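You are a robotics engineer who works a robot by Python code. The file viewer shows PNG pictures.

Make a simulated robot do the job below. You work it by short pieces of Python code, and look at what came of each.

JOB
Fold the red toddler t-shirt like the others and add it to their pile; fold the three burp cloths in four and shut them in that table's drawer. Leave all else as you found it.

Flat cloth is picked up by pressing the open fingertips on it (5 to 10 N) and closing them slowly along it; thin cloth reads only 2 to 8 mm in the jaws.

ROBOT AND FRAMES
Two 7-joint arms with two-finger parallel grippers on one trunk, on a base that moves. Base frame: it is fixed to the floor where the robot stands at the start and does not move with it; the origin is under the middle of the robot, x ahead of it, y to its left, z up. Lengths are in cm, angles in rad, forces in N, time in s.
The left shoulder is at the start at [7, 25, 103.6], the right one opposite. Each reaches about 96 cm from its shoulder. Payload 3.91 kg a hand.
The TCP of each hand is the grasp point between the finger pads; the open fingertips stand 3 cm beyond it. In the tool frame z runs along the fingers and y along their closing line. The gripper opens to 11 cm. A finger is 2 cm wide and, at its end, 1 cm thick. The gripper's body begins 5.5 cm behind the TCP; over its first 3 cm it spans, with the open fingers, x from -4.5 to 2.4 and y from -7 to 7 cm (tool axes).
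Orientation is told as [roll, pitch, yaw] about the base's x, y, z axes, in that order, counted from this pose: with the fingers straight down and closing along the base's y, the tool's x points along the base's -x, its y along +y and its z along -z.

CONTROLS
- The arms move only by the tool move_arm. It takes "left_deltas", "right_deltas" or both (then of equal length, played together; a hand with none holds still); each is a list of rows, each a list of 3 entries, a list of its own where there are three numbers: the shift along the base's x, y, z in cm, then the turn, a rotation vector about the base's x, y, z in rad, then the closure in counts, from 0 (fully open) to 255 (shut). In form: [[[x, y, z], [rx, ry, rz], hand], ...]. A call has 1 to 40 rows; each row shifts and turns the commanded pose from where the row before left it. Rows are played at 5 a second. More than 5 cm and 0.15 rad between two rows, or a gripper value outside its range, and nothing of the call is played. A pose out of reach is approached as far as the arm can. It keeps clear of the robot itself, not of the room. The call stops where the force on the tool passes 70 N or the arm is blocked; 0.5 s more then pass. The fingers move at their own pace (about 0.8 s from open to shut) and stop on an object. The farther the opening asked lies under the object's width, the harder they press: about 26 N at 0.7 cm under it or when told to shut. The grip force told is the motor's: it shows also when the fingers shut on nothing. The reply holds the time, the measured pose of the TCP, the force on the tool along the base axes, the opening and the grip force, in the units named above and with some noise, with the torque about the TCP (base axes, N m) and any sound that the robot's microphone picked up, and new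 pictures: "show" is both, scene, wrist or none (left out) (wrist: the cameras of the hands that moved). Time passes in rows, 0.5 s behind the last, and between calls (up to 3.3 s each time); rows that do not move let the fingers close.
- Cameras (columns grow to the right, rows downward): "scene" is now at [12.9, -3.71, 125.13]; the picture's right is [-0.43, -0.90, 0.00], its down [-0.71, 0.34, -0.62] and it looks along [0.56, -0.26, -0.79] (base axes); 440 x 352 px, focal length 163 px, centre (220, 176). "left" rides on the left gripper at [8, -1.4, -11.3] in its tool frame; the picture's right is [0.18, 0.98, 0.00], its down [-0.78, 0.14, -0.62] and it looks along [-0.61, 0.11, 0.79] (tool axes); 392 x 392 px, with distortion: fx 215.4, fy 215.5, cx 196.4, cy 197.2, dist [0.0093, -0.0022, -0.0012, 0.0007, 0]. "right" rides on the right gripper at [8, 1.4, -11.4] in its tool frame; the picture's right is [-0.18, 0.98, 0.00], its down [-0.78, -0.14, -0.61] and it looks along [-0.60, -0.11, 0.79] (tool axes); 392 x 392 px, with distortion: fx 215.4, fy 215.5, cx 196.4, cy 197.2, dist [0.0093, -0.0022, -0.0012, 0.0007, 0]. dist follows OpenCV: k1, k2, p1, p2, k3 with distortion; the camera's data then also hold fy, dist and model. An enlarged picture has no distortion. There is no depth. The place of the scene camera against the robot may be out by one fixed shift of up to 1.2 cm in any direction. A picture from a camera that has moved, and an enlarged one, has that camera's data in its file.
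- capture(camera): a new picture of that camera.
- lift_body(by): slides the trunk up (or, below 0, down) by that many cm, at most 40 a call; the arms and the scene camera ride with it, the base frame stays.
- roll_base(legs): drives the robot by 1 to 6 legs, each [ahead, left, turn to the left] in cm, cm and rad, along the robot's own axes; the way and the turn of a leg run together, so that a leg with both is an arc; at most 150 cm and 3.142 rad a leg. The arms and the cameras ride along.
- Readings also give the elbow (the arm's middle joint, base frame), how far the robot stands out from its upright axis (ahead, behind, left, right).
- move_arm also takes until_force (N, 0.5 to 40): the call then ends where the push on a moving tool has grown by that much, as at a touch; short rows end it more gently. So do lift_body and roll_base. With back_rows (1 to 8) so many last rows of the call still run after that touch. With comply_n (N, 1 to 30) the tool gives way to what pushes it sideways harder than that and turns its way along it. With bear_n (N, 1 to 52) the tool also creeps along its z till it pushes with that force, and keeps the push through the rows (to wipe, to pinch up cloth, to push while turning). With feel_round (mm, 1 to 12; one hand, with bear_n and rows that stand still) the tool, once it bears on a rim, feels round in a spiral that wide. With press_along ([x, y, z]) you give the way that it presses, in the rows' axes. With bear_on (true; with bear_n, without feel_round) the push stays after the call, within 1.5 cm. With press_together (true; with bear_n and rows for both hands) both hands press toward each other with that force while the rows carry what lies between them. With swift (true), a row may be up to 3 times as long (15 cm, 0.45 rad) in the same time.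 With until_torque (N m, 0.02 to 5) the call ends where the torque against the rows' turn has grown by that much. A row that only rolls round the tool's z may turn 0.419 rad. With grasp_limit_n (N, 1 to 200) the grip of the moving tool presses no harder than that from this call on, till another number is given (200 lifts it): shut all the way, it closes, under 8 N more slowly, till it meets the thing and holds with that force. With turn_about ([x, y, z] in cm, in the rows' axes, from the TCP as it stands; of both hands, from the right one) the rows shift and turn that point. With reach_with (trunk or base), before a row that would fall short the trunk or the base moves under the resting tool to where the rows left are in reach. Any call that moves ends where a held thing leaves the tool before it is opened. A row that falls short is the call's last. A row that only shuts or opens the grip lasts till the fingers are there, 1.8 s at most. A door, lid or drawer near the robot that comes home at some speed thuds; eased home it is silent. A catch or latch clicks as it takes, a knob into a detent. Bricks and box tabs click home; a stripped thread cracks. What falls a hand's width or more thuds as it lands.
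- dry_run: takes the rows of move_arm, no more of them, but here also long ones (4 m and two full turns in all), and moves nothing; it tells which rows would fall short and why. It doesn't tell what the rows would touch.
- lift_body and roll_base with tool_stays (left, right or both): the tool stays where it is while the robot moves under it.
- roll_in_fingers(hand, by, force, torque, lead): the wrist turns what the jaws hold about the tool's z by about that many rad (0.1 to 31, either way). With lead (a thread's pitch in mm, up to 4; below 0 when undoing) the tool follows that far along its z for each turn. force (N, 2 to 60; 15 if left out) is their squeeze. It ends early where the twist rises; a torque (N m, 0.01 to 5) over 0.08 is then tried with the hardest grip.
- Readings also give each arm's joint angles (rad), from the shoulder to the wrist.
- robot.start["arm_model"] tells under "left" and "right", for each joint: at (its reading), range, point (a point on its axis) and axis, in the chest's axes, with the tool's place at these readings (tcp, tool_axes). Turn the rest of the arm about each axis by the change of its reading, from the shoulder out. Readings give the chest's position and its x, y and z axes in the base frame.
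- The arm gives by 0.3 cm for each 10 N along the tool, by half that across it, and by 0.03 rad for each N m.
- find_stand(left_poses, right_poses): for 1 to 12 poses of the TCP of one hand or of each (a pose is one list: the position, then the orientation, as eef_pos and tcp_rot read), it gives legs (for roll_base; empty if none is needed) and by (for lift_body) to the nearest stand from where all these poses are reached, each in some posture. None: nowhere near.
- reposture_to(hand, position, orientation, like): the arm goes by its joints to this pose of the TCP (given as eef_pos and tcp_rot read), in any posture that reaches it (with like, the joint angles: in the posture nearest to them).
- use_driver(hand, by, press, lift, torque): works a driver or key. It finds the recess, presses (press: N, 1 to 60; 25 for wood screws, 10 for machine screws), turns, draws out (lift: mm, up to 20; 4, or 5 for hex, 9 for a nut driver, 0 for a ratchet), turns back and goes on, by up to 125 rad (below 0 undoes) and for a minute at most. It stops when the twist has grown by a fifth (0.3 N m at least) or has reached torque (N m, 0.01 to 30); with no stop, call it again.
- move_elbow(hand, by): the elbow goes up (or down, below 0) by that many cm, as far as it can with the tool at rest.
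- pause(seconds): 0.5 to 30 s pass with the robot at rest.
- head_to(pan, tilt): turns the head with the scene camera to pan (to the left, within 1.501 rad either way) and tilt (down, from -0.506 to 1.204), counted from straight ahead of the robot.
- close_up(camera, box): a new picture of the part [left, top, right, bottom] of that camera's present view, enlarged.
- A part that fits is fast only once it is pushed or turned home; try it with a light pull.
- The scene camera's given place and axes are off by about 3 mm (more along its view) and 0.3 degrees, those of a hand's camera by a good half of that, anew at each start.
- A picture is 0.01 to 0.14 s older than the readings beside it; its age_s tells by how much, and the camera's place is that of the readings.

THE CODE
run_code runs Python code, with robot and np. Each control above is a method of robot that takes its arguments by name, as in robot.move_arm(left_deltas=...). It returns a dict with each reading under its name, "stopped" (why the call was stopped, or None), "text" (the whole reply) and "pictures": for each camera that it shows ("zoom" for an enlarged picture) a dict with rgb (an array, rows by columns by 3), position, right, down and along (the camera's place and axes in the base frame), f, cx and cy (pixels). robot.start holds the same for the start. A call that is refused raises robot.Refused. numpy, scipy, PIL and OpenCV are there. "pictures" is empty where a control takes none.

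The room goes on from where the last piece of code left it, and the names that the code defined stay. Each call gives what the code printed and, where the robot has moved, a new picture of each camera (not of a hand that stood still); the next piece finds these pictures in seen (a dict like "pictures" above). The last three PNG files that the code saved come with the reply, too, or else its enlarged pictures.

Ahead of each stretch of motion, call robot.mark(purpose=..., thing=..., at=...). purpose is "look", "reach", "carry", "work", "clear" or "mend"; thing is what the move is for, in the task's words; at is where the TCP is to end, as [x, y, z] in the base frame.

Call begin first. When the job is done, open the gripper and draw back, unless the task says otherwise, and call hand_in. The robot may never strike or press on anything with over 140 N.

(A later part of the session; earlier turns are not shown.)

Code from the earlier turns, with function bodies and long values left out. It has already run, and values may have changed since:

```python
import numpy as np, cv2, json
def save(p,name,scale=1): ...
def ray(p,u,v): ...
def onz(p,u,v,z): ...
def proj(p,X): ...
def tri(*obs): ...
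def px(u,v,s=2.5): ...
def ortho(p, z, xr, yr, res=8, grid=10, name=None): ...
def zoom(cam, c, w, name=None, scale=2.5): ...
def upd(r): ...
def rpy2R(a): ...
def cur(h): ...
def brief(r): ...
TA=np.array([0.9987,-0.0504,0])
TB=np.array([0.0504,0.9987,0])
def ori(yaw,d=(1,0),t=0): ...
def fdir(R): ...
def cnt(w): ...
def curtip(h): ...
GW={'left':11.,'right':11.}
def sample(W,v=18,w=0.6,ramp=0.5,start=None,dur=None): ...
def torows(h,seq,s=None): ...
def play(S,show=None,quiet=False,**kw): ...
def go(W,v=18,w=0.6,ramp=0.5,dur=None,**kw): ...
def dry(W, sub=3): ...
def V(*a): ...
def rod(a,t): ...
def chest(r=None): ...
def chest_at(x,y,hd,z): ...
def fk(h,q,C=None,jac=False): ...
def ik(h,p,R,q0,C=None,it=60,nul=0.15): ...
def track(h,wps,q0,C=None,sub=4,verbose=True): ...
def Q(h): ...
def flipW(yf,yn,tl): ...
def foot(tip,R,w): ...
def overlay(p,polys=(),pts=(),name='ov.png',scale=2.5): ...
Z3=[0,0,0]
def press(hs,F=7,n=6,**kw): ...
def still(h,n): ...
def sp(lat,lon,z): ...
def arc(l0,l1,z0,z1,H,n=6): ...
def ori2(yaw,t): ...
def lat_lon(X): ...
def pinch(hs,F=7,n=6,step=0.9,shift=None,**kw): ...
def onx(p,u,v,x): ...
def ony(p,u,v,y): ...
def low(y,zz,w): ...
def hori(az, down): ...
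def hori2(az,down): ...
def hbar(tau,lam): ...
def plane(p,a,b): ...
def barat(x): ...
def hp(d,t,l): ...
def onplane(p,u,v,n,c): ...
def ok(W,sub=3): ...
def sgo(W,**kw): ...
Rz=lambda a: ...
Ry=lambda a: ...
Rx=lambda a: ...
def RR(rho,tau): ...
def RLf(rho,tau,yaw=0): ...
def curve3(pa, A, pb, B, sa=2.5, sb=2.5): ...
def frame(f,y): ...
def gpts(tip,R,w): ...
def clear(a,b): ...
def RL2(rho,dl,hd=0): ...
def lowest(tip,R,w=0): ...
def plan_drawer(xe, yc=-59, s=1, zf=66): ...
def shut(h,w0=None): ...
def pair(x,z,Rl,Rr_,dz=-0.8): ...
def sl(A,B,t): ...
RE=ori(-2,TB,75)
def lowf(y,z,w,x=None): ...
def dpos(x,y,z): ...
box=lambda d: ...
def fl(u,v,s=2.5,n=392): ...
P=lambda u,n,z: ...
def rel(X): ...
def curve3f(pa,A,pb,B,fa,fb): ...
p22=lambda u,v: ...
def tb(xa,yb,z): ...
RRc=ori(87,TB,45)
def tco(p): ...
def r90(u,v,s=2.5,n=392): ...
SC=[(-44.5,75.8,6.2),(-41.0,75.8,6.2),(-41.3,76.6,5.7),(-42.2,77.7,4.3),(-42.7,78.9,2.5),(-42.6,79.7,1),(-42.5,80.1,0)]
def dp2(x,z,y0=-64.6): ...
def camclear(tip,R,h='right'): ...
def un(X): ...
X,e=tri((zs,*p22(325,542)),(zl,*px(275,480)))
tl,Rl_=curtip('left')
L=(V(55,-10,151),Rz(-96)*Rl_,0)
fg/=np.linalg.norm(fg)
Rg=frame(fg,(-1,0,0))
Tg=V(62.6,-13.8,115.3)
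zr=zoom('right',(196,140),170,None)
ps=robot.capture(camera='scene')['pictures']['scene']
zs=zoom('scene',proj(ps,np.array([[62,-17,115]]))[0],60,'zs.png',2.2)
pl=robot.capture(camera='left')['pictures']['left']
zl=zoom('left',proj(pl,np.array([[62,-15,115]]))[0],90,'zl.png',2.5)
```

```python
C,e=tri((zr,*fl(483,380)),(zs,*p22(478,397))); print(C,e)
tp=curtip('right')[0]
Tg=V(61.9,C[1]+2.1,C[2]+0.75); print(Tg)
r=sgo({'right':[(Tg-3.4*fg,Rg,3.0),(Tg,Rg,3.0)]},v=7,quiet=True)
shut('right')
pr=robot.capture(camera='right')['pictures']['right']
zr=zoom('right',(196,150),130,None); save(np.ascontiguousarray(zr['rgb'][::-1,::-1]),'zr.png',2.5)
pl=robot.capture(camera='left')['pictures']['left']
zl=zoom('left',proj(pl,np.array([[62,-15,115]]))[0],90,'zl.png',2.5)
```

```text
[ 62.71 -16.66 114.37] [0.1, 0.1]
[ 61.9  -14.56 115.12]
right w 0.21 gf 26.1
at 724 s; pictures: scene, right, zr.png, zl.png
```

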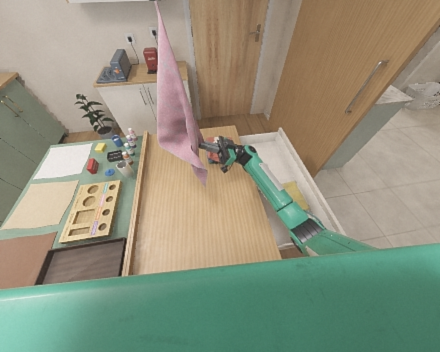

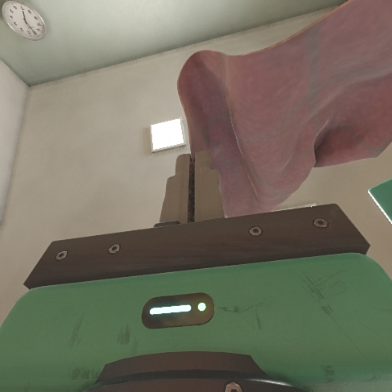

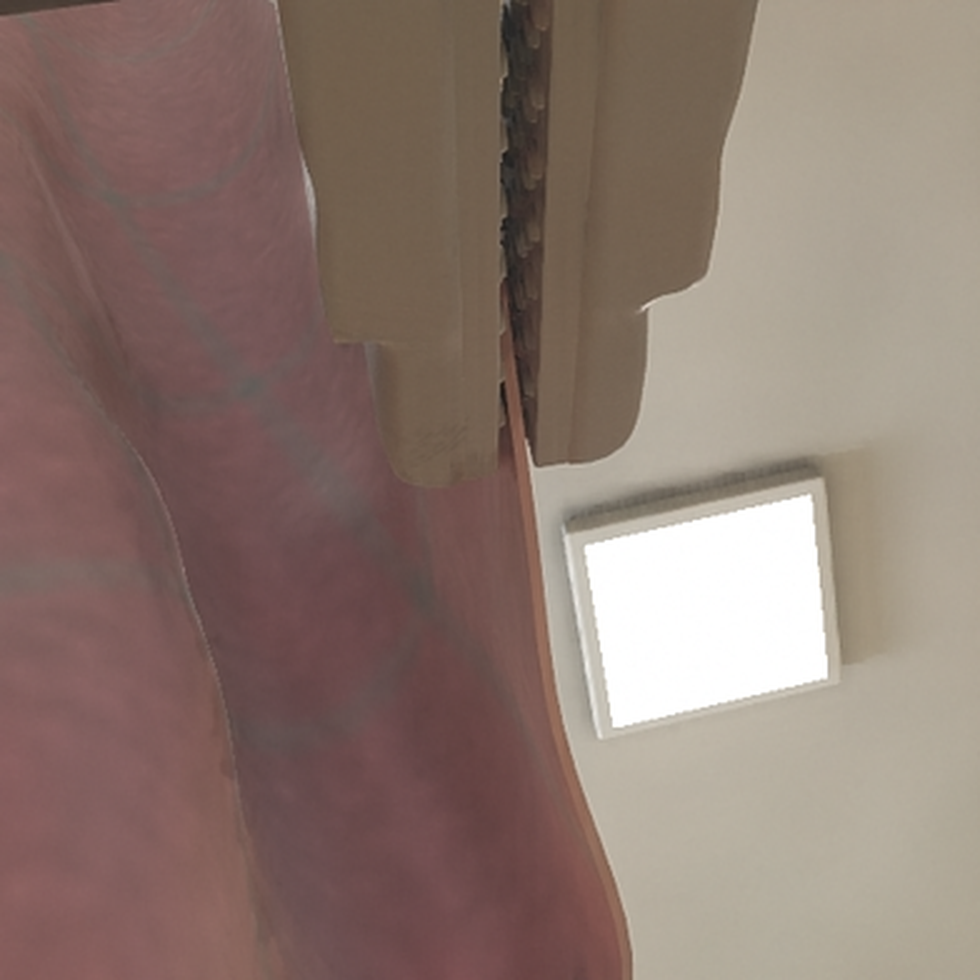

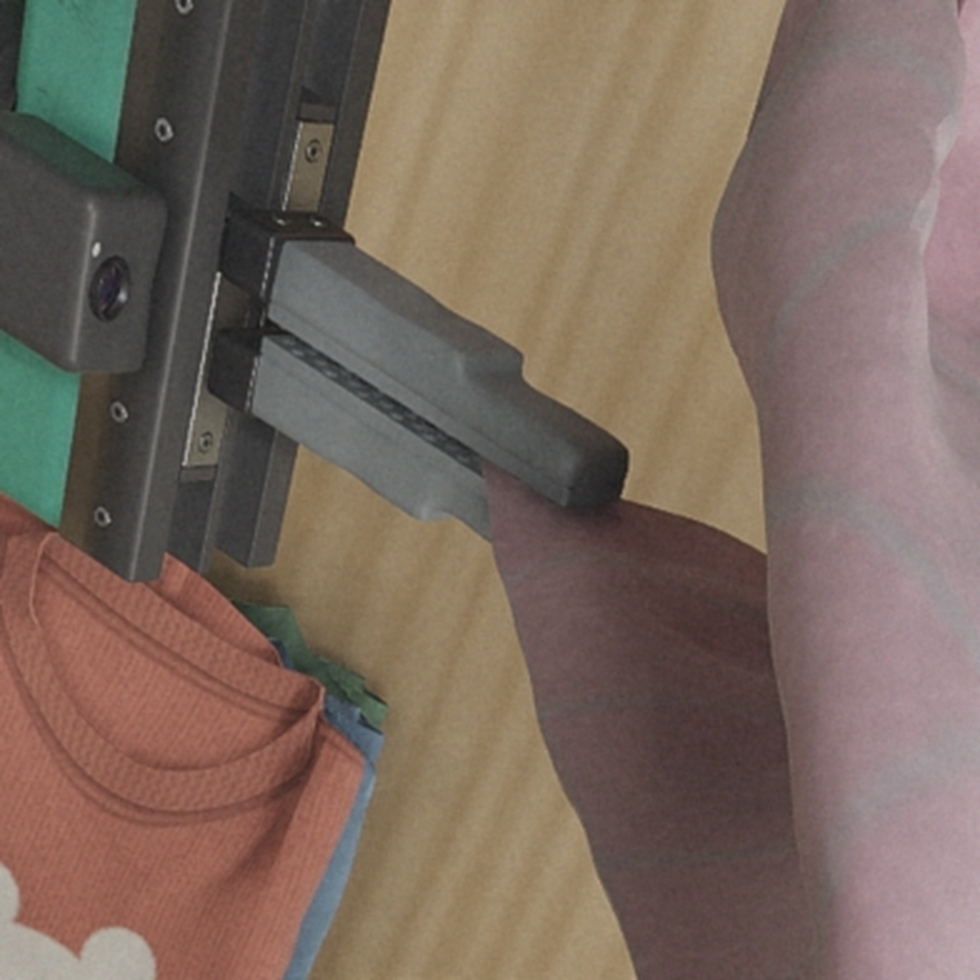

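```python
WL=[(V(57,-7,145.3),ori(10,(1,0),10),0),(V(60,-5,130),ori(6,(1,-.4),18),0),(V(62,-6.0,114.3),ori(2,(1,-.6),26),0)]
WR=[(V(63,-24,114.5),ori(90,(0,1),100),0),(V(63,-35.5,113),ori(90,(0,1),72),0),(V(62,-41.6,113),ori(88,(0,1),45),0)]
robot.mark(purpose='work',thing='spread the pink burp cloth by its long edge',at=(WL[-1][0]-3*fdir(WL[-1][1])).round(1).tolist())
r=sgo({'left':WL,'right':WR},v=13,w=0.55,ramp=0.7)
robot.pause(seconds=0.8)
ps=robot.capture(camera='scene')['pictures']['scene']
zs=zoom('scene',proj(ps,np.array([[62,-24,102]]))[0],150,'zs.png',2.2)
pr=robot.capture(camera='right')['pictures']['right']; save(np.ascontiguousarray(pr['rgb'][::-1,::-1]),'r.png',2.5)
pl=robot.capture(camera='left')['pictures']['left']; save(pl,'l.png',2.5)
```

```text
t 728.5 stopped None base [4.82, -9.91, -0.123] chest z 135.09
  left [60.79, -5.4, 117.03] [-0.258, -0.375, 0.088] F [-0.4, 0.6, 0.9] w 0.18 gf 26.1 q [ 1.87  0.69 -1.94  2.12 -1.88  1.06 -1.45] elb [48.3, 34.4, 143.9]
  right [61.93, -43.76, 115.12] [0.042, -0.786, 1.52] F [-0.1, 0.4, -2.1] w 0.21 gf 25.9 q [ 0.89  0.86 -0.7   1.57  1.86 -1.55 -1.1 ] elb [27.2, -67.18, 119.2]
   ["left joints allow a turn about the tool's z of: [1.571, -5.061]", "right joints allow a turn about the tool's z of: [4.189, -1.92]"]
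at 730 s; pictures: scene, right, left, zs.png, r.png, l.png
```

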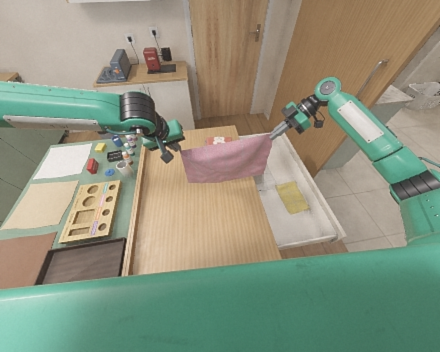

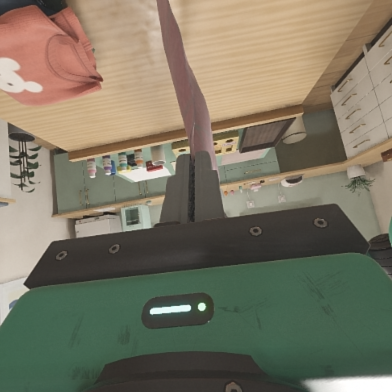

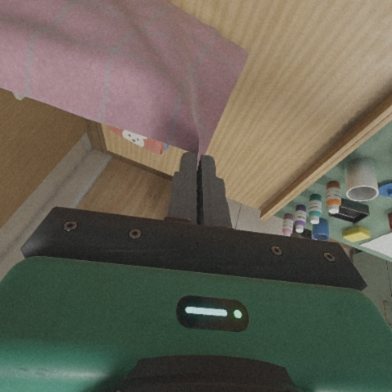

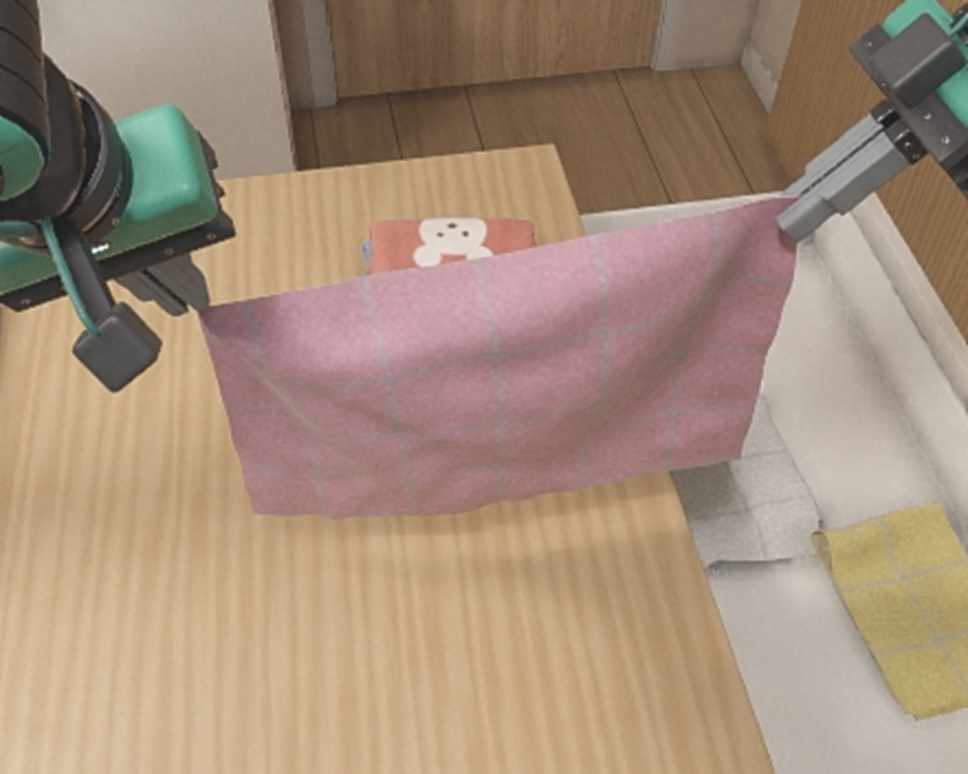

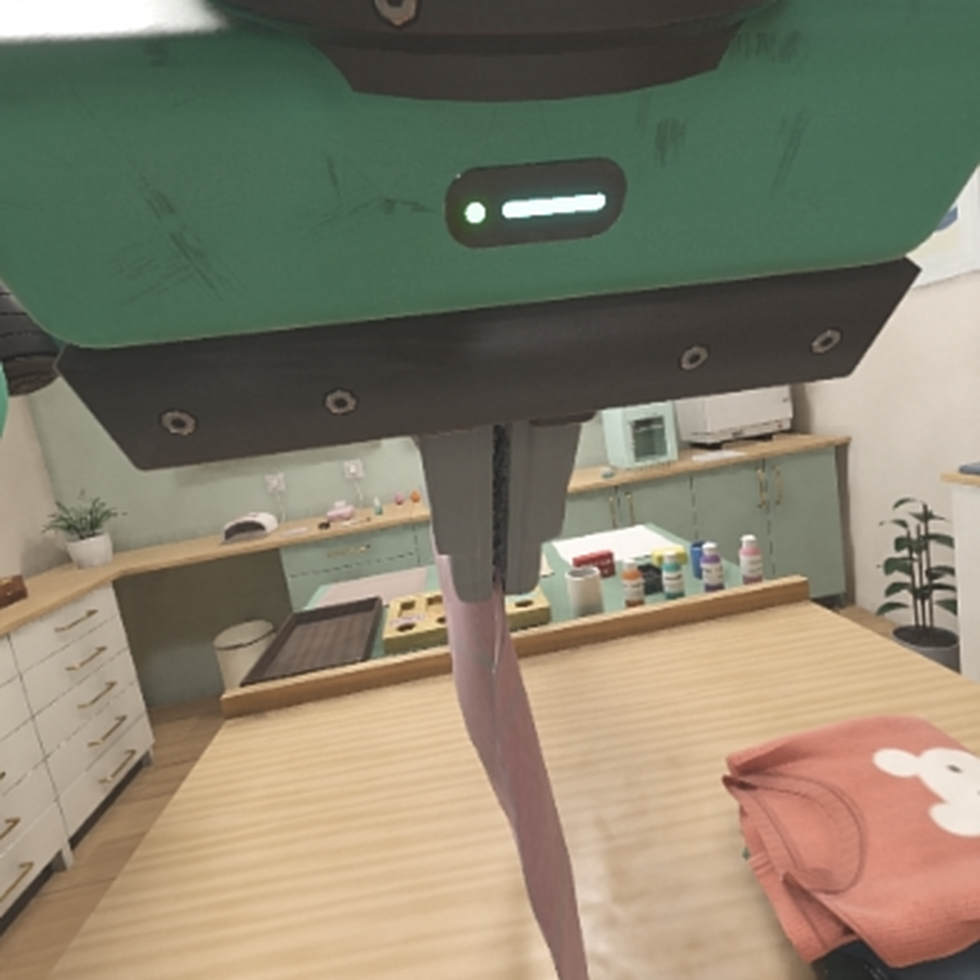

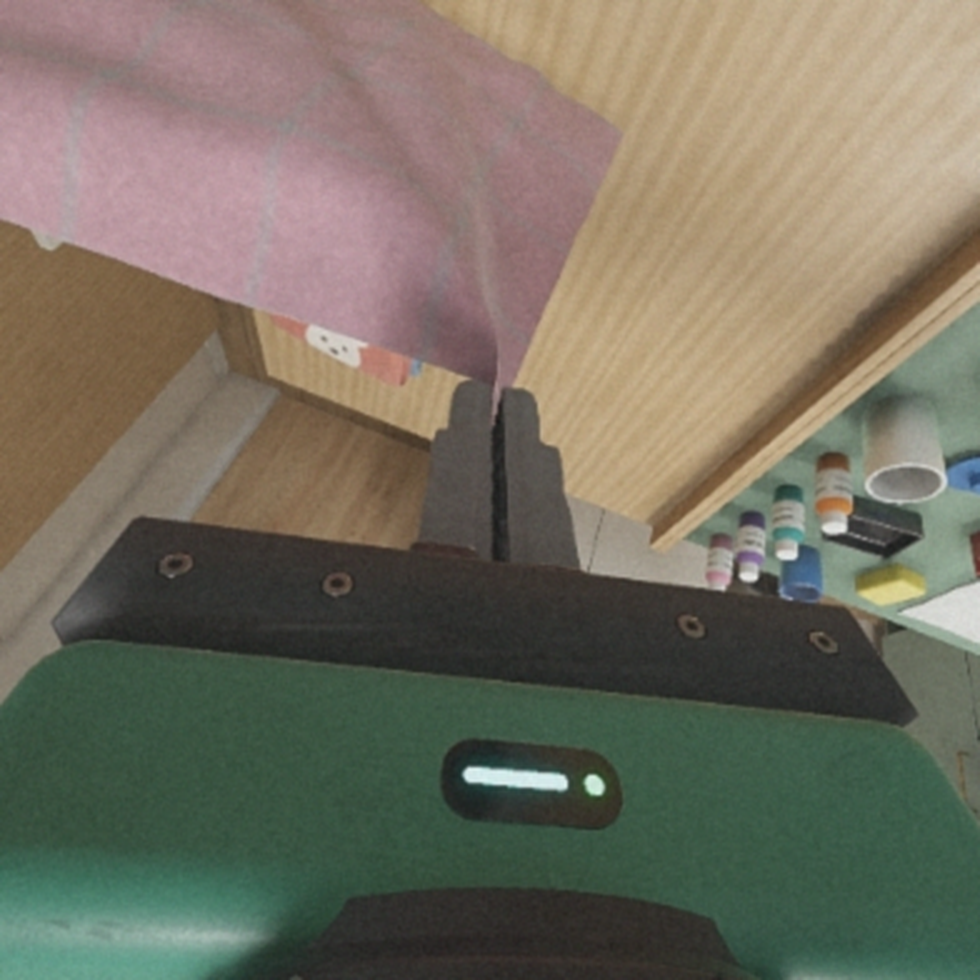

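```python
BL,e=tri((zs,*p22(254,513)),(pl,*px(623,133))); print('BL',BL.round(1),e)
for x in (63,64,65): print(x,[onx(zs,*p22(u,v),x).round(1) for u,v in((254,513),(500,505),(741,457))])
print('top',[onx(zs,*p22(u,v),62).round(1) for u,v in((205,308),(490,258),(795,197))])
print(tco(BL),tco(curtip('left')[0]),tco(curtip('right')[0]))
```

```text
BL [66.4 -5.8 85.9] [0.37, 0.37]
63 [array([63. , -6.6, 91.1]), array([ 63. , -25.5,  85.9]), array([ 63. , -45.9,  86.4])]
64 [array([64. , -6.5, 89.6]), array([ 64. , -25.8,  84.4]), array([ 64. , -46.7,  84.8])]
65 [array([65. , -6.4, 88.1]), array([ 65. , -26.1,  82.8]), array([ 65. , -47.4,  83.3])]
top [array([ 62. ,  -7.3, 113.4]), array([ 62. , -23.8, 113.8]), array([ 62. , -42.3, 114.9])]
[64.6 36.5 85.9] [ 60.1  36.  114.3] [ 61.9   0.5 113. ]
at 730 s; pictures: none, as the robot has not moved
```

```python
YR,YL=-0.8,35.0
path=[(67,109.8),(61.5,106.4),(57,103.4),(51.5,99.8),(45.5,95.8)]
RLs=[ori(0,(1,-.6),24),ori(0,(1,-.7),20),ori(0,(1,-1),16),ori(0,(.5,-1),13),ori(0,(0,-1),12)]
WL=[(tb(x,YL,z+0.9),R_,0) for (x,z),R_ in zip(path,RLs)]; WR=[(tb(x,YR,z-1.8),RRc,0) for x,z in path]
assert ok({'left':WL,'right':WR})
robot.mark(purpose='work',thing='lay the pink burp cloth down and fold it in half',at=(WR[-1][0]-3*fdir(RRc)).round(1).tolist())
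r=sgo({'left':WL[:1],'right':WR[:1]},v=9,ramp=0.6,quiet=True)
r=sgo({'left':WL[1:],'right':WR[1:]},v=10,ramp=0.6)
ps=robot.capture(camera='scene')['pictures']['scene']
zs=zoom('scene',proj(ps,np.array([[54,-24,84]]))[0],150,'zs.png',2.2)
pr=robot.capture(camera='right')['pictures']['right']; save(np.ascontiguousarray(pr['rgb'][::-1,::-1]),'r.png',2.5)
pl=robot.capture(camera='left')['pictures']['left']; save(pl,'l.png',2.5)
```

```text
t 735.5 stopped None base [4.82, -9.9, -0.123] chest z 135.03
  left [47.33, -5.8, 99.75] [-0.204, 0.003, -0.002] F [-0.1, 0.6, 0.4] w 0.18 gf 26.2 q [ 1.56  0.61 -2.08  2.17 -1.92  0.96 -1.38] elb [50.89, 31.68, 133.8]
  right [45.33, -44.27, 96.13] [0.007, -0.78, 1.517] F [0.3, 0.5, -1.7] w 0.21 gf 25.6 q [ 0.29  1.14 -0.7   1.87  1.83 -1.08 -1.35] elb [11.2, -71.61, 118.19]
   ["left joints allow a turn about the tool's z of: [1.745, -5.061]", "right joints allow a turn about the tool's z of: [4.363, -1.571]"]
at 736 s; pictures: scene, right, left, zs.png, r.png, l.png
```

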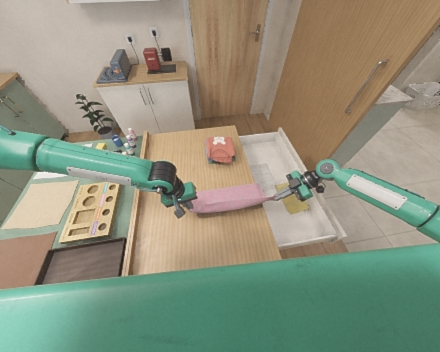

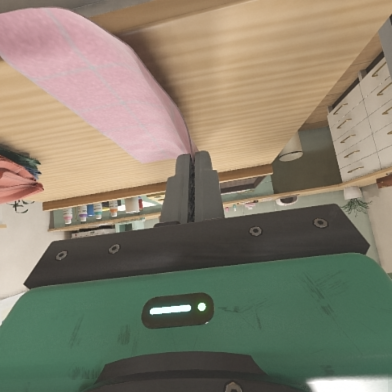

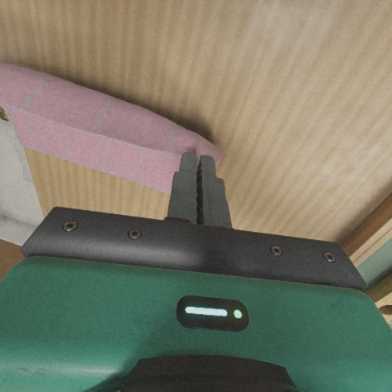

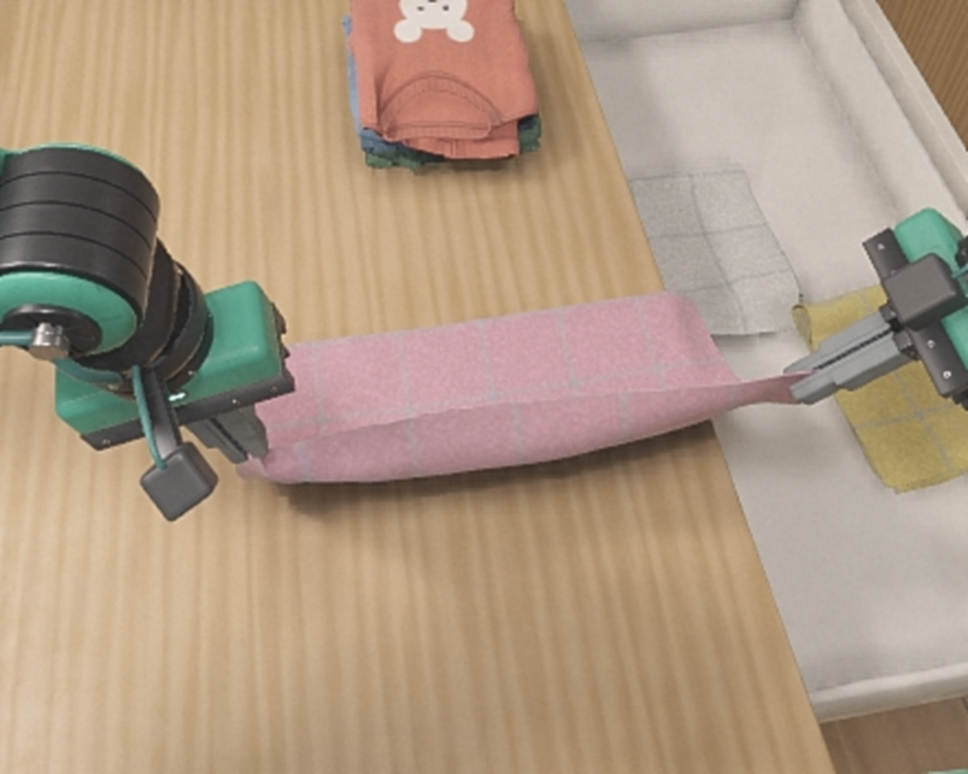

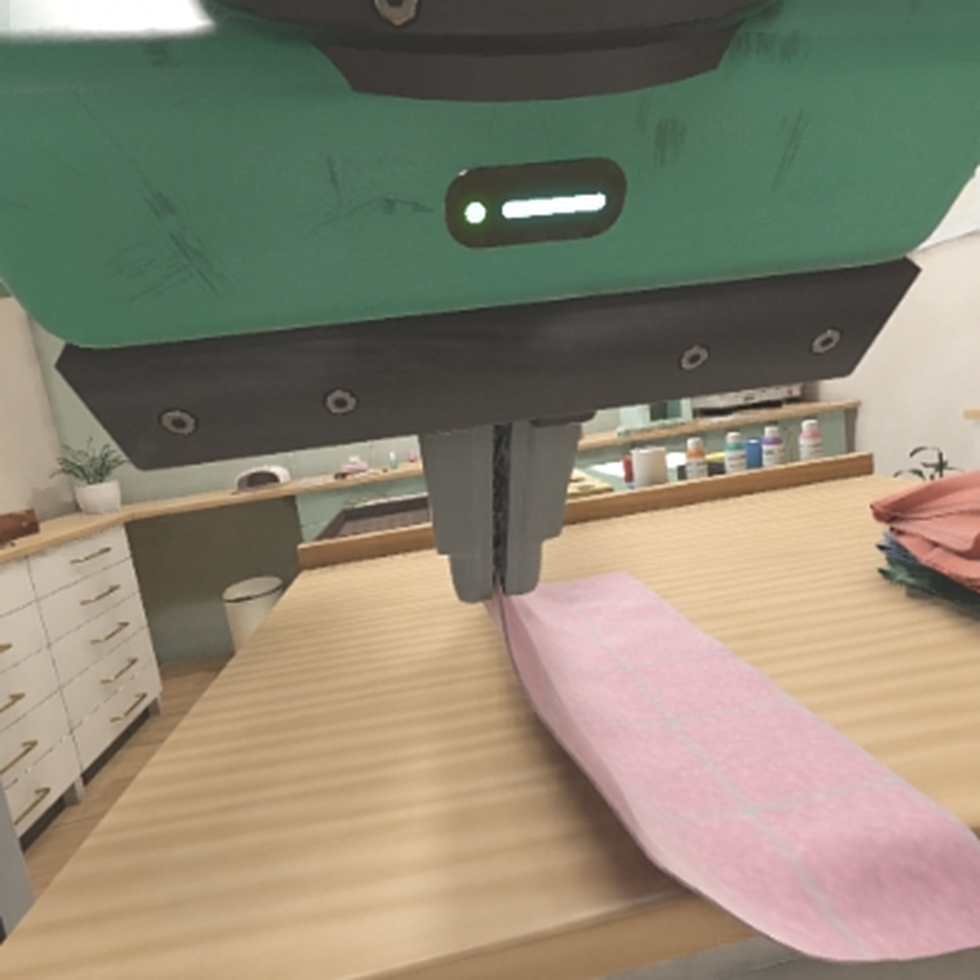

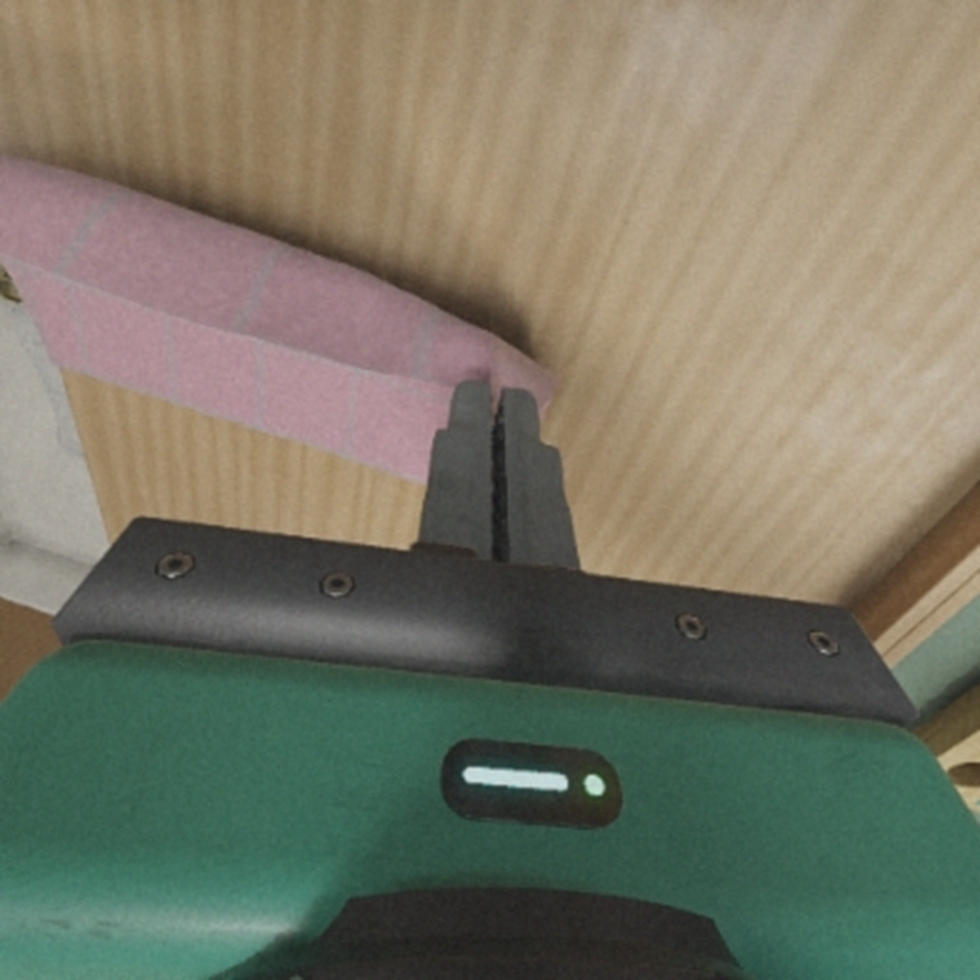

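```python
hs=[tco(onz(zs,*p22(u,v),80.2)) for u,v in((316,342),(480,320),(640,296))]; print(hs, tco(onz(pr,*fl(627,572),80.2)), tco(onz(pl,*px(425,483),80.2)),tco(onz(pl,*px(165,398),80.2)))
xh=float(np.mean([h[0] for h in hs]))
WL=[(tb(49,YL,93),ori(0,(-.3,-1),12),0),(tb(54.7,YL,88.5),ori(-1,(-1,-.7),16),0),(tb(xh-1.2,YL-0.1,81.9),ori(-3,(-1,-.3),22),0)]
WR=[(tb(49,YR,91.2),ori(80,(-.2,1),44),0),(tb(54.3,YR-0.1,87.4),ori(65,(-.55,.85),43),0),(tb(xh-1.9,YR-0.3,82),ori(48,(-.75,.66),42),0)]
r=sgo({'left':WL,'right':WR},v=10,w=0.5)
ps=robot.capture(camera='scene')['pictures']['scene']
zs=zoom('scene',proj(ps,np.array([[56,-24,82]]))[0],140,'zs.png',2.2)
pr=robot.capture(camera='right')['pictures']['right']; save(np.ascontiguousarray(pr['rgb'][::-1,::-1]),'r.png',2.5)
pl=robot.capture(camera='left')['pictures']['left']; save(pl,'l.png',2.5)
```

```text
[array([62. , 30.5, 80.2]), array([61.8, 16.6, 80.2]), array([61.8,  2.6, 80.2])] [63.1 36.  80.2] [62.  30.3 80.2] [61.8 10.  80.2]
t 739.8 stopped None base [4.82, -9.91, -0.123] chest z 135.18
  left [63.54, -6.93, 84.62] [-0.14, 0.356, -0.077] F [-0.1, 0.6, 0.9] w 0.18 gf 26.3 q [ 1.25  0.33 -1.96  1.16 -1.26  1.13 -2.36] elb [52.19, 21.09, 122.59]
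  right [61.53, -44.39, 84.22] [0.731, 0.005, 0.84] F [-1.5, 1.0, -1.5] w 0.18 gf 25.9 q [ 0.89  0.43 -1.07  0.7   1.55 -1.74 -0.8 ] elb [36.2, -53.9, 112.6]
   ["left joints allow a turn about the tool's z of: [0.524, -5.585]", "right joints allow a turn about the tool's z of: [3.84, -2.094]"]
at 740 s; pictures: scene, right, left, zs.png, r.png, l.png
```

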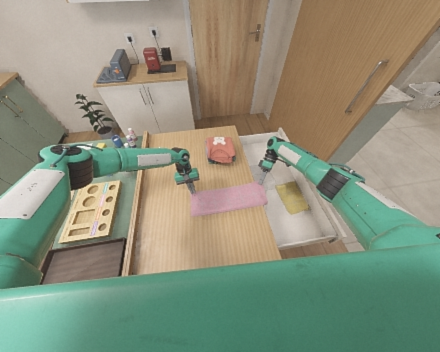

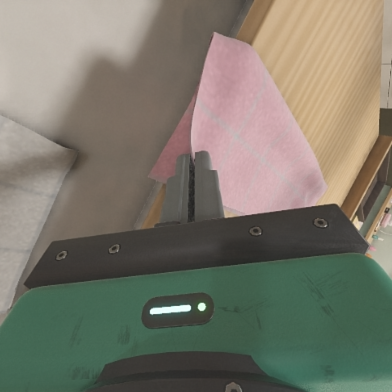

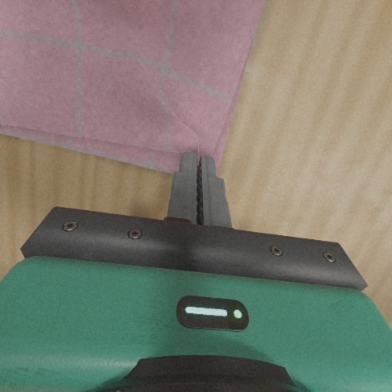

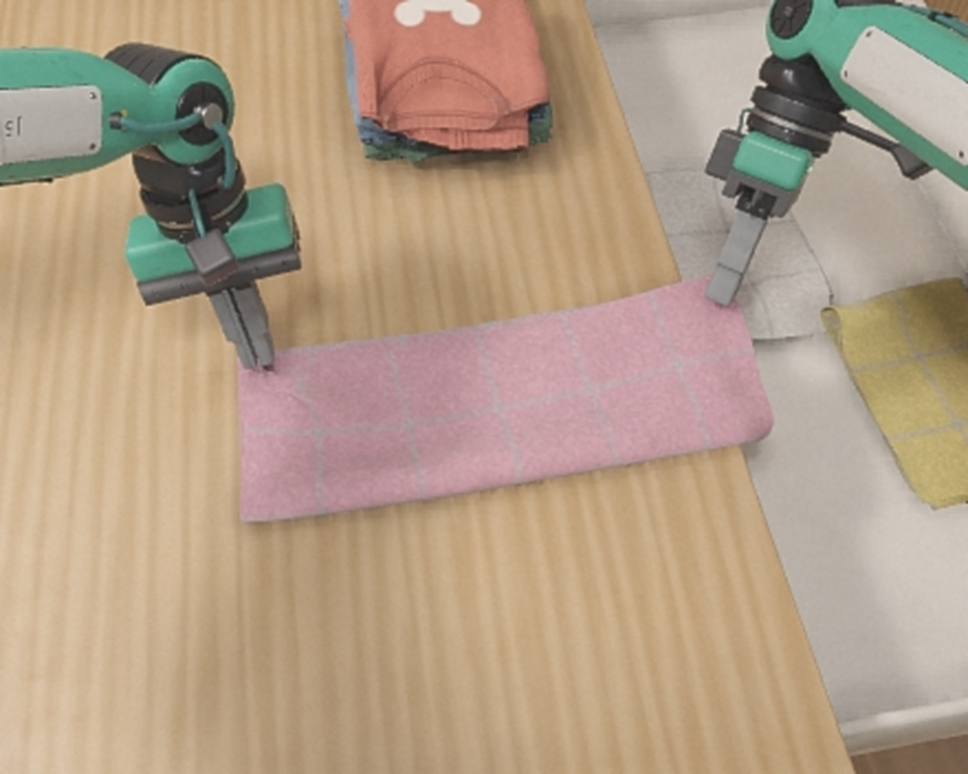

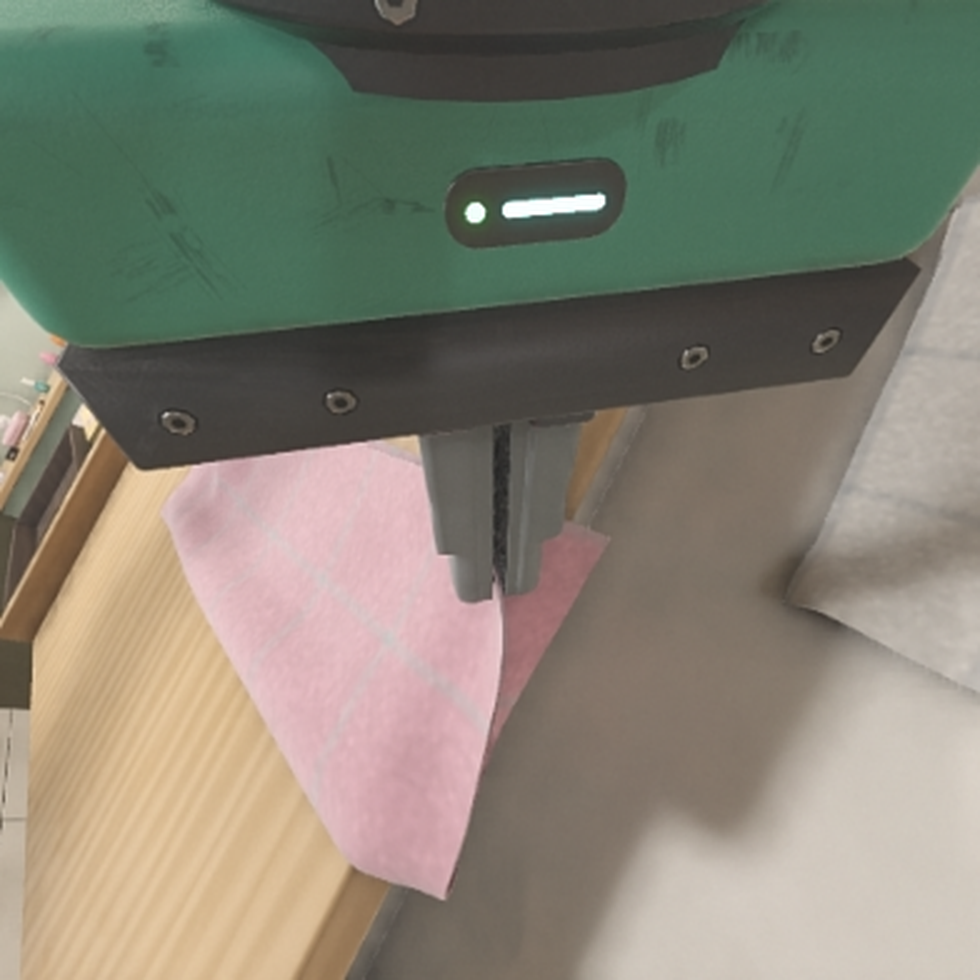

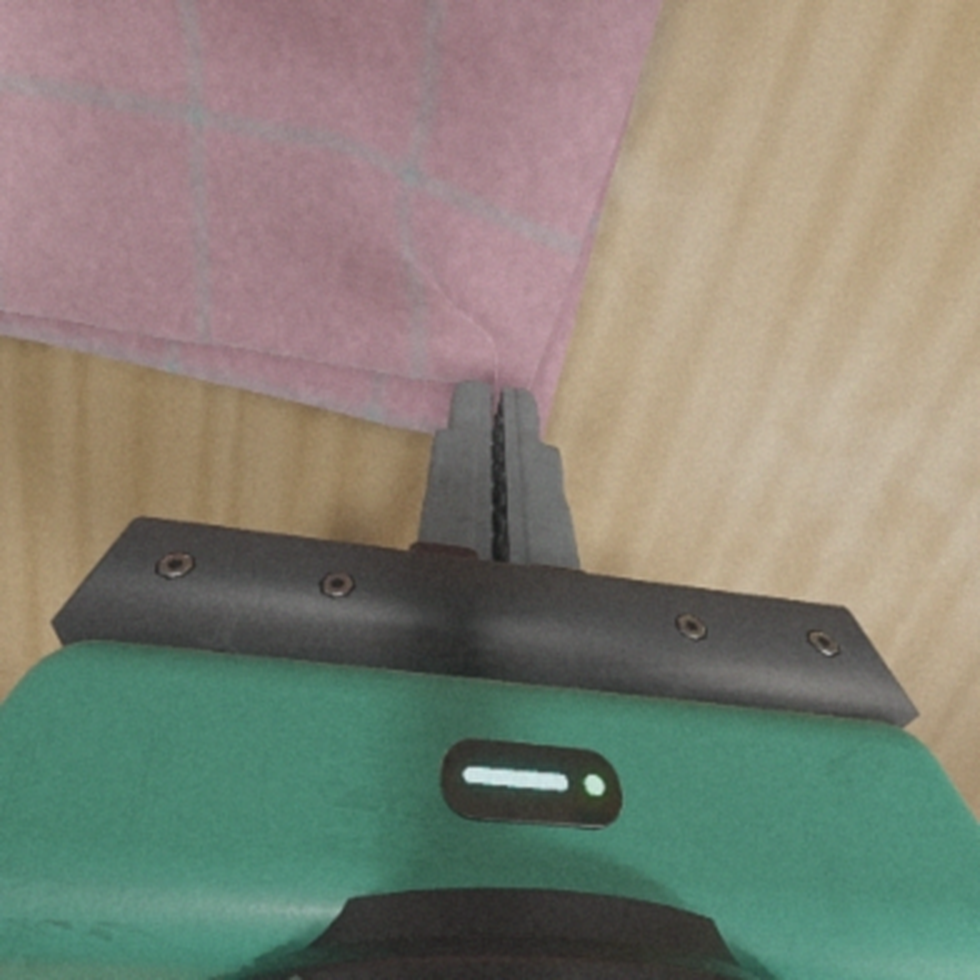

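```python
tl,Rl_=curtip('left'); tr,Rr_=curtip('right')
tl2=tl+1.2*TA+0.3*TB+V(0,0,-0.2); tr2=tr+0.2*TA
r=go({'left':[(tl2,Rl_,0)],'right':[(tr2,Rr_,0)]},dur=0.7,quiet=True)
xg=55.2
pre=lowf(-48.0,76.0,6.2)
WL=[(tl2+V(0.8,0.3,3.2),Rl_,2.4),(V(61,0,93),ori(5,(0,-1),10),3),(V(54,7,101),ori(15,(1,-.3),10),4)]
WR=[(tr2-3.8*fdir(Rr_)+V(0,0,-0.4),Rr_,1.8),(V(58.2,-48.5,84.5),sl(Rr_,RE,0.45),4),pre]
assert ok({'left':WL,'right':WR})
robot.mark(purpose='clear',thing='pink burp cloth',at=(WR[0][0]-3*fdir(Rr_)).round(1).tolist())
r=go({'left':[(tl2,Rl_,2.4)],'right':[(tr2+V(0,0,.3),Rr_,1.8)]},dur=0.6,quiet=True)
r=go({'left':WL[:1],'right':WR[:1]},v=8,quiet=True)
robot.mark(purpose='reach',thing='overhanging end of the pink burp cloth',at=(pre[0]-3*fdir(RE)).round(1).tolist())
r=sgo({'left':WL[1:],'right':WR[1:]},v=14,w=0.6)
ps=robot.capture(camera='scene')['pictures']['scene']
zs=zoom('scene',proj(ps,np.array([[56,-24,82]]))[0],140,'zs.png',2.2)
pr=robot.capture(camera='right')['pictures']['right']; save(np.ascontiguousarray(np.rot90(pr['rgb'],1)),'r.png',2.5)
```

```text
t 746.5 stopped None base [4.82, -9.91, -0.123] chest z 135.08
  left [53.52, 7.19, 103.97] [-0.091, -0.155, 0.265] F [-0.1, 1.0, 0.9] w 3.96 gf 0.0 q [ 1.74  0.9  -2.15  2.23 -1.97  1.09 -1.34] elb [44.2, 41.41, 138.29]
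  right [55.04, -50.03, 79.81] [1.304, -0.014, -0.045] F [0.9, 0.7, -3.0] w 6.19 gf 0.1 q [ 0.53  0.56 -0.65  0.58  2.13 -1.63 -0.64] elb [25.3, -57.6, 106.1]
   ["left joints allow a turn about the tool's z of: [1.745, -4.538]", "right joints allow a turn about the tool's z of: [3.665, -2.269]"]
at 746 s; pictures: scene, right, left, zs.png, r.png
```

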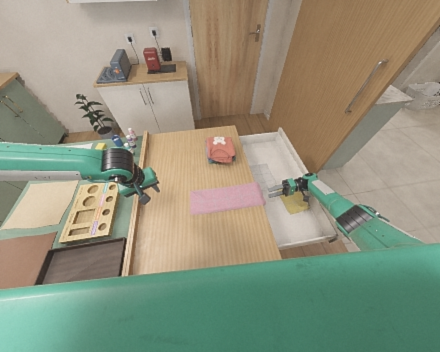

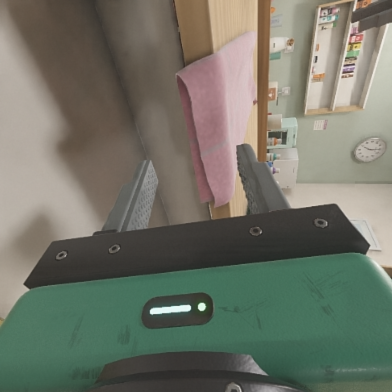

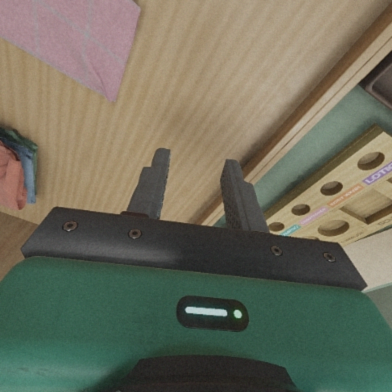

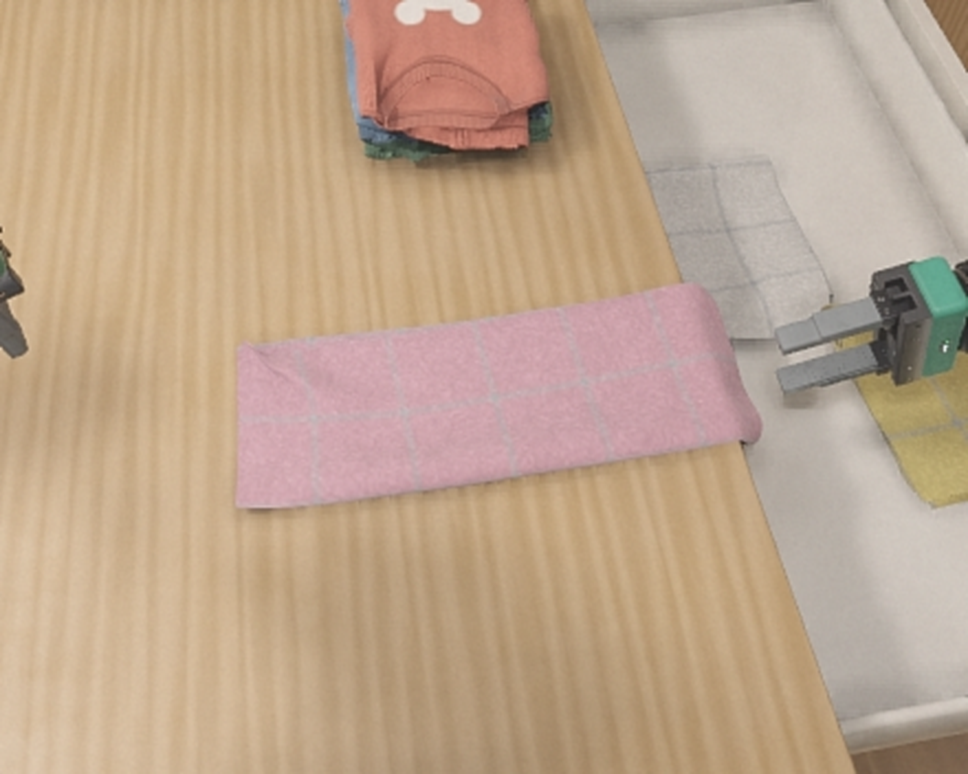

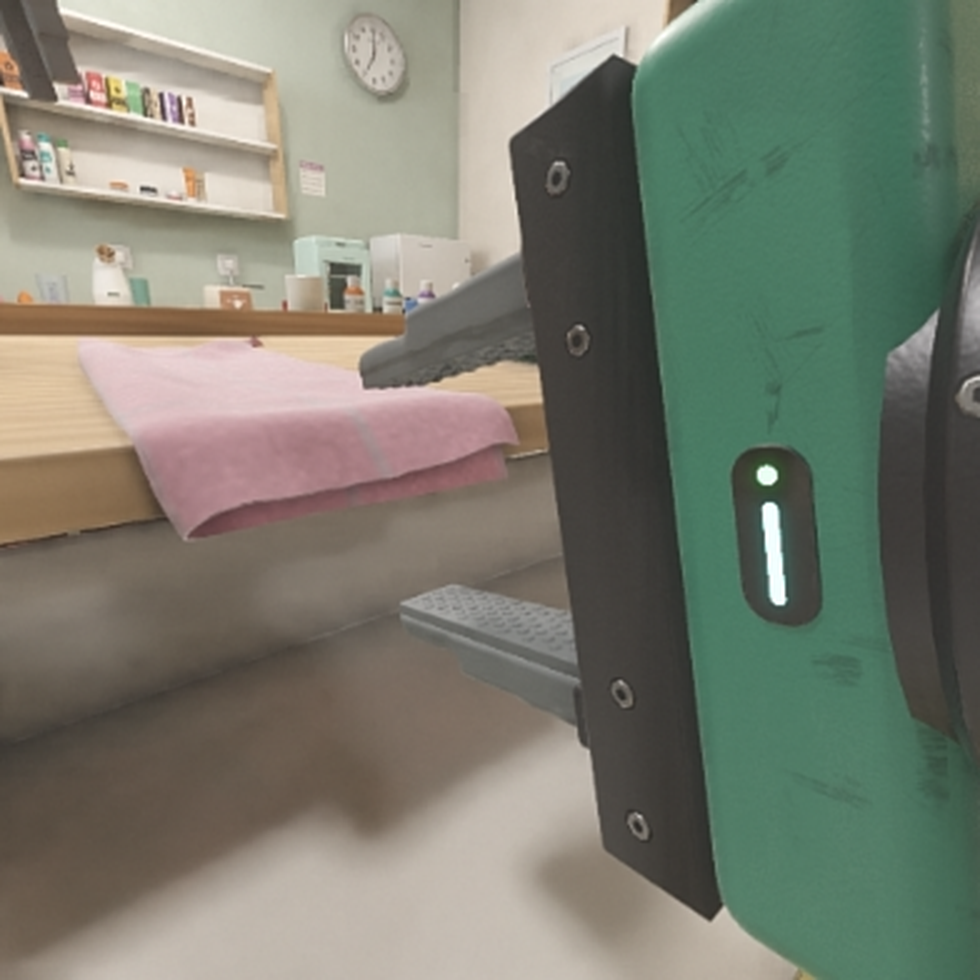

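```python
print('lower ply end',[onx(pr,*r90(357,503),x).round(1) for x in (55,55.6)],'top',tri((pr,*r90(392,475)),(zs,*p22(727,355))))
xg=55.4
W=[lowf(*s) for s in SC]
robot.mark(purpose='reach',thing='overhanging end of the pink burp cloth',at=(W[-1][0]-3*fdir(RE)).round(1).tolist())
r=sgo({'right':W[:2]},v=7,quiet=True)
r=sgo({'right':W[2:]},v=2.5,ramp=0.3,quiet=True)
r=upd(robot.move_arm(right_deltas=[[Z3,Z3,255]]*2)); GW['right']=0; brief(r)
pr=robot.capture(camera='right')['pictures']['right']
zr=zoom('right',(196,140),200); save(np.ascontiguousarray(np.rot90(zr['rgb'],1)),'r.png',2.5)
ps=robot.capture(camera='scene')['pictures']['scene']
zs=zoom('scene',proj(ps,np.array([[56,-42,80]]))[0],60,'zs.png',2.2)
```

```text
lower ply end [array([ 55. , -43.9,  77.6]), array([ 55.6, -42.7,  77.1])] top (array([ 56.56, -43.72,  78.33]), [0.05, 0.05])
t 751.9 stopped None base [4.82, -9.9, -0.123] chest z 135.06
  left [53.5, 7.25, 103.99] [-0.091, -0.153, 0.264] F [-0.2, 0.8, 1.0] w 3.96 gf 0.0 q [ 1.74  0.9  -2.15  2.23 -1.96  1.09 -1.34] elb [44.2, 41.41, 138.29]
  right [55.3, -45.28, 81.07] [1.32, -0.019, -0.045] F [0.1, 1.2, 3.2] w 0.37 gf 25.9 q [ 0.46  0.57 -0.65  0.8   2.15 -1.52 -0.53] elb [22.91, -57.8, 104.98]
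   ["right joints allow a turn about the tool's z of: [3.665, -2.443]"]
at 752 s; pictures: scene, right, r.png, zs.png
```

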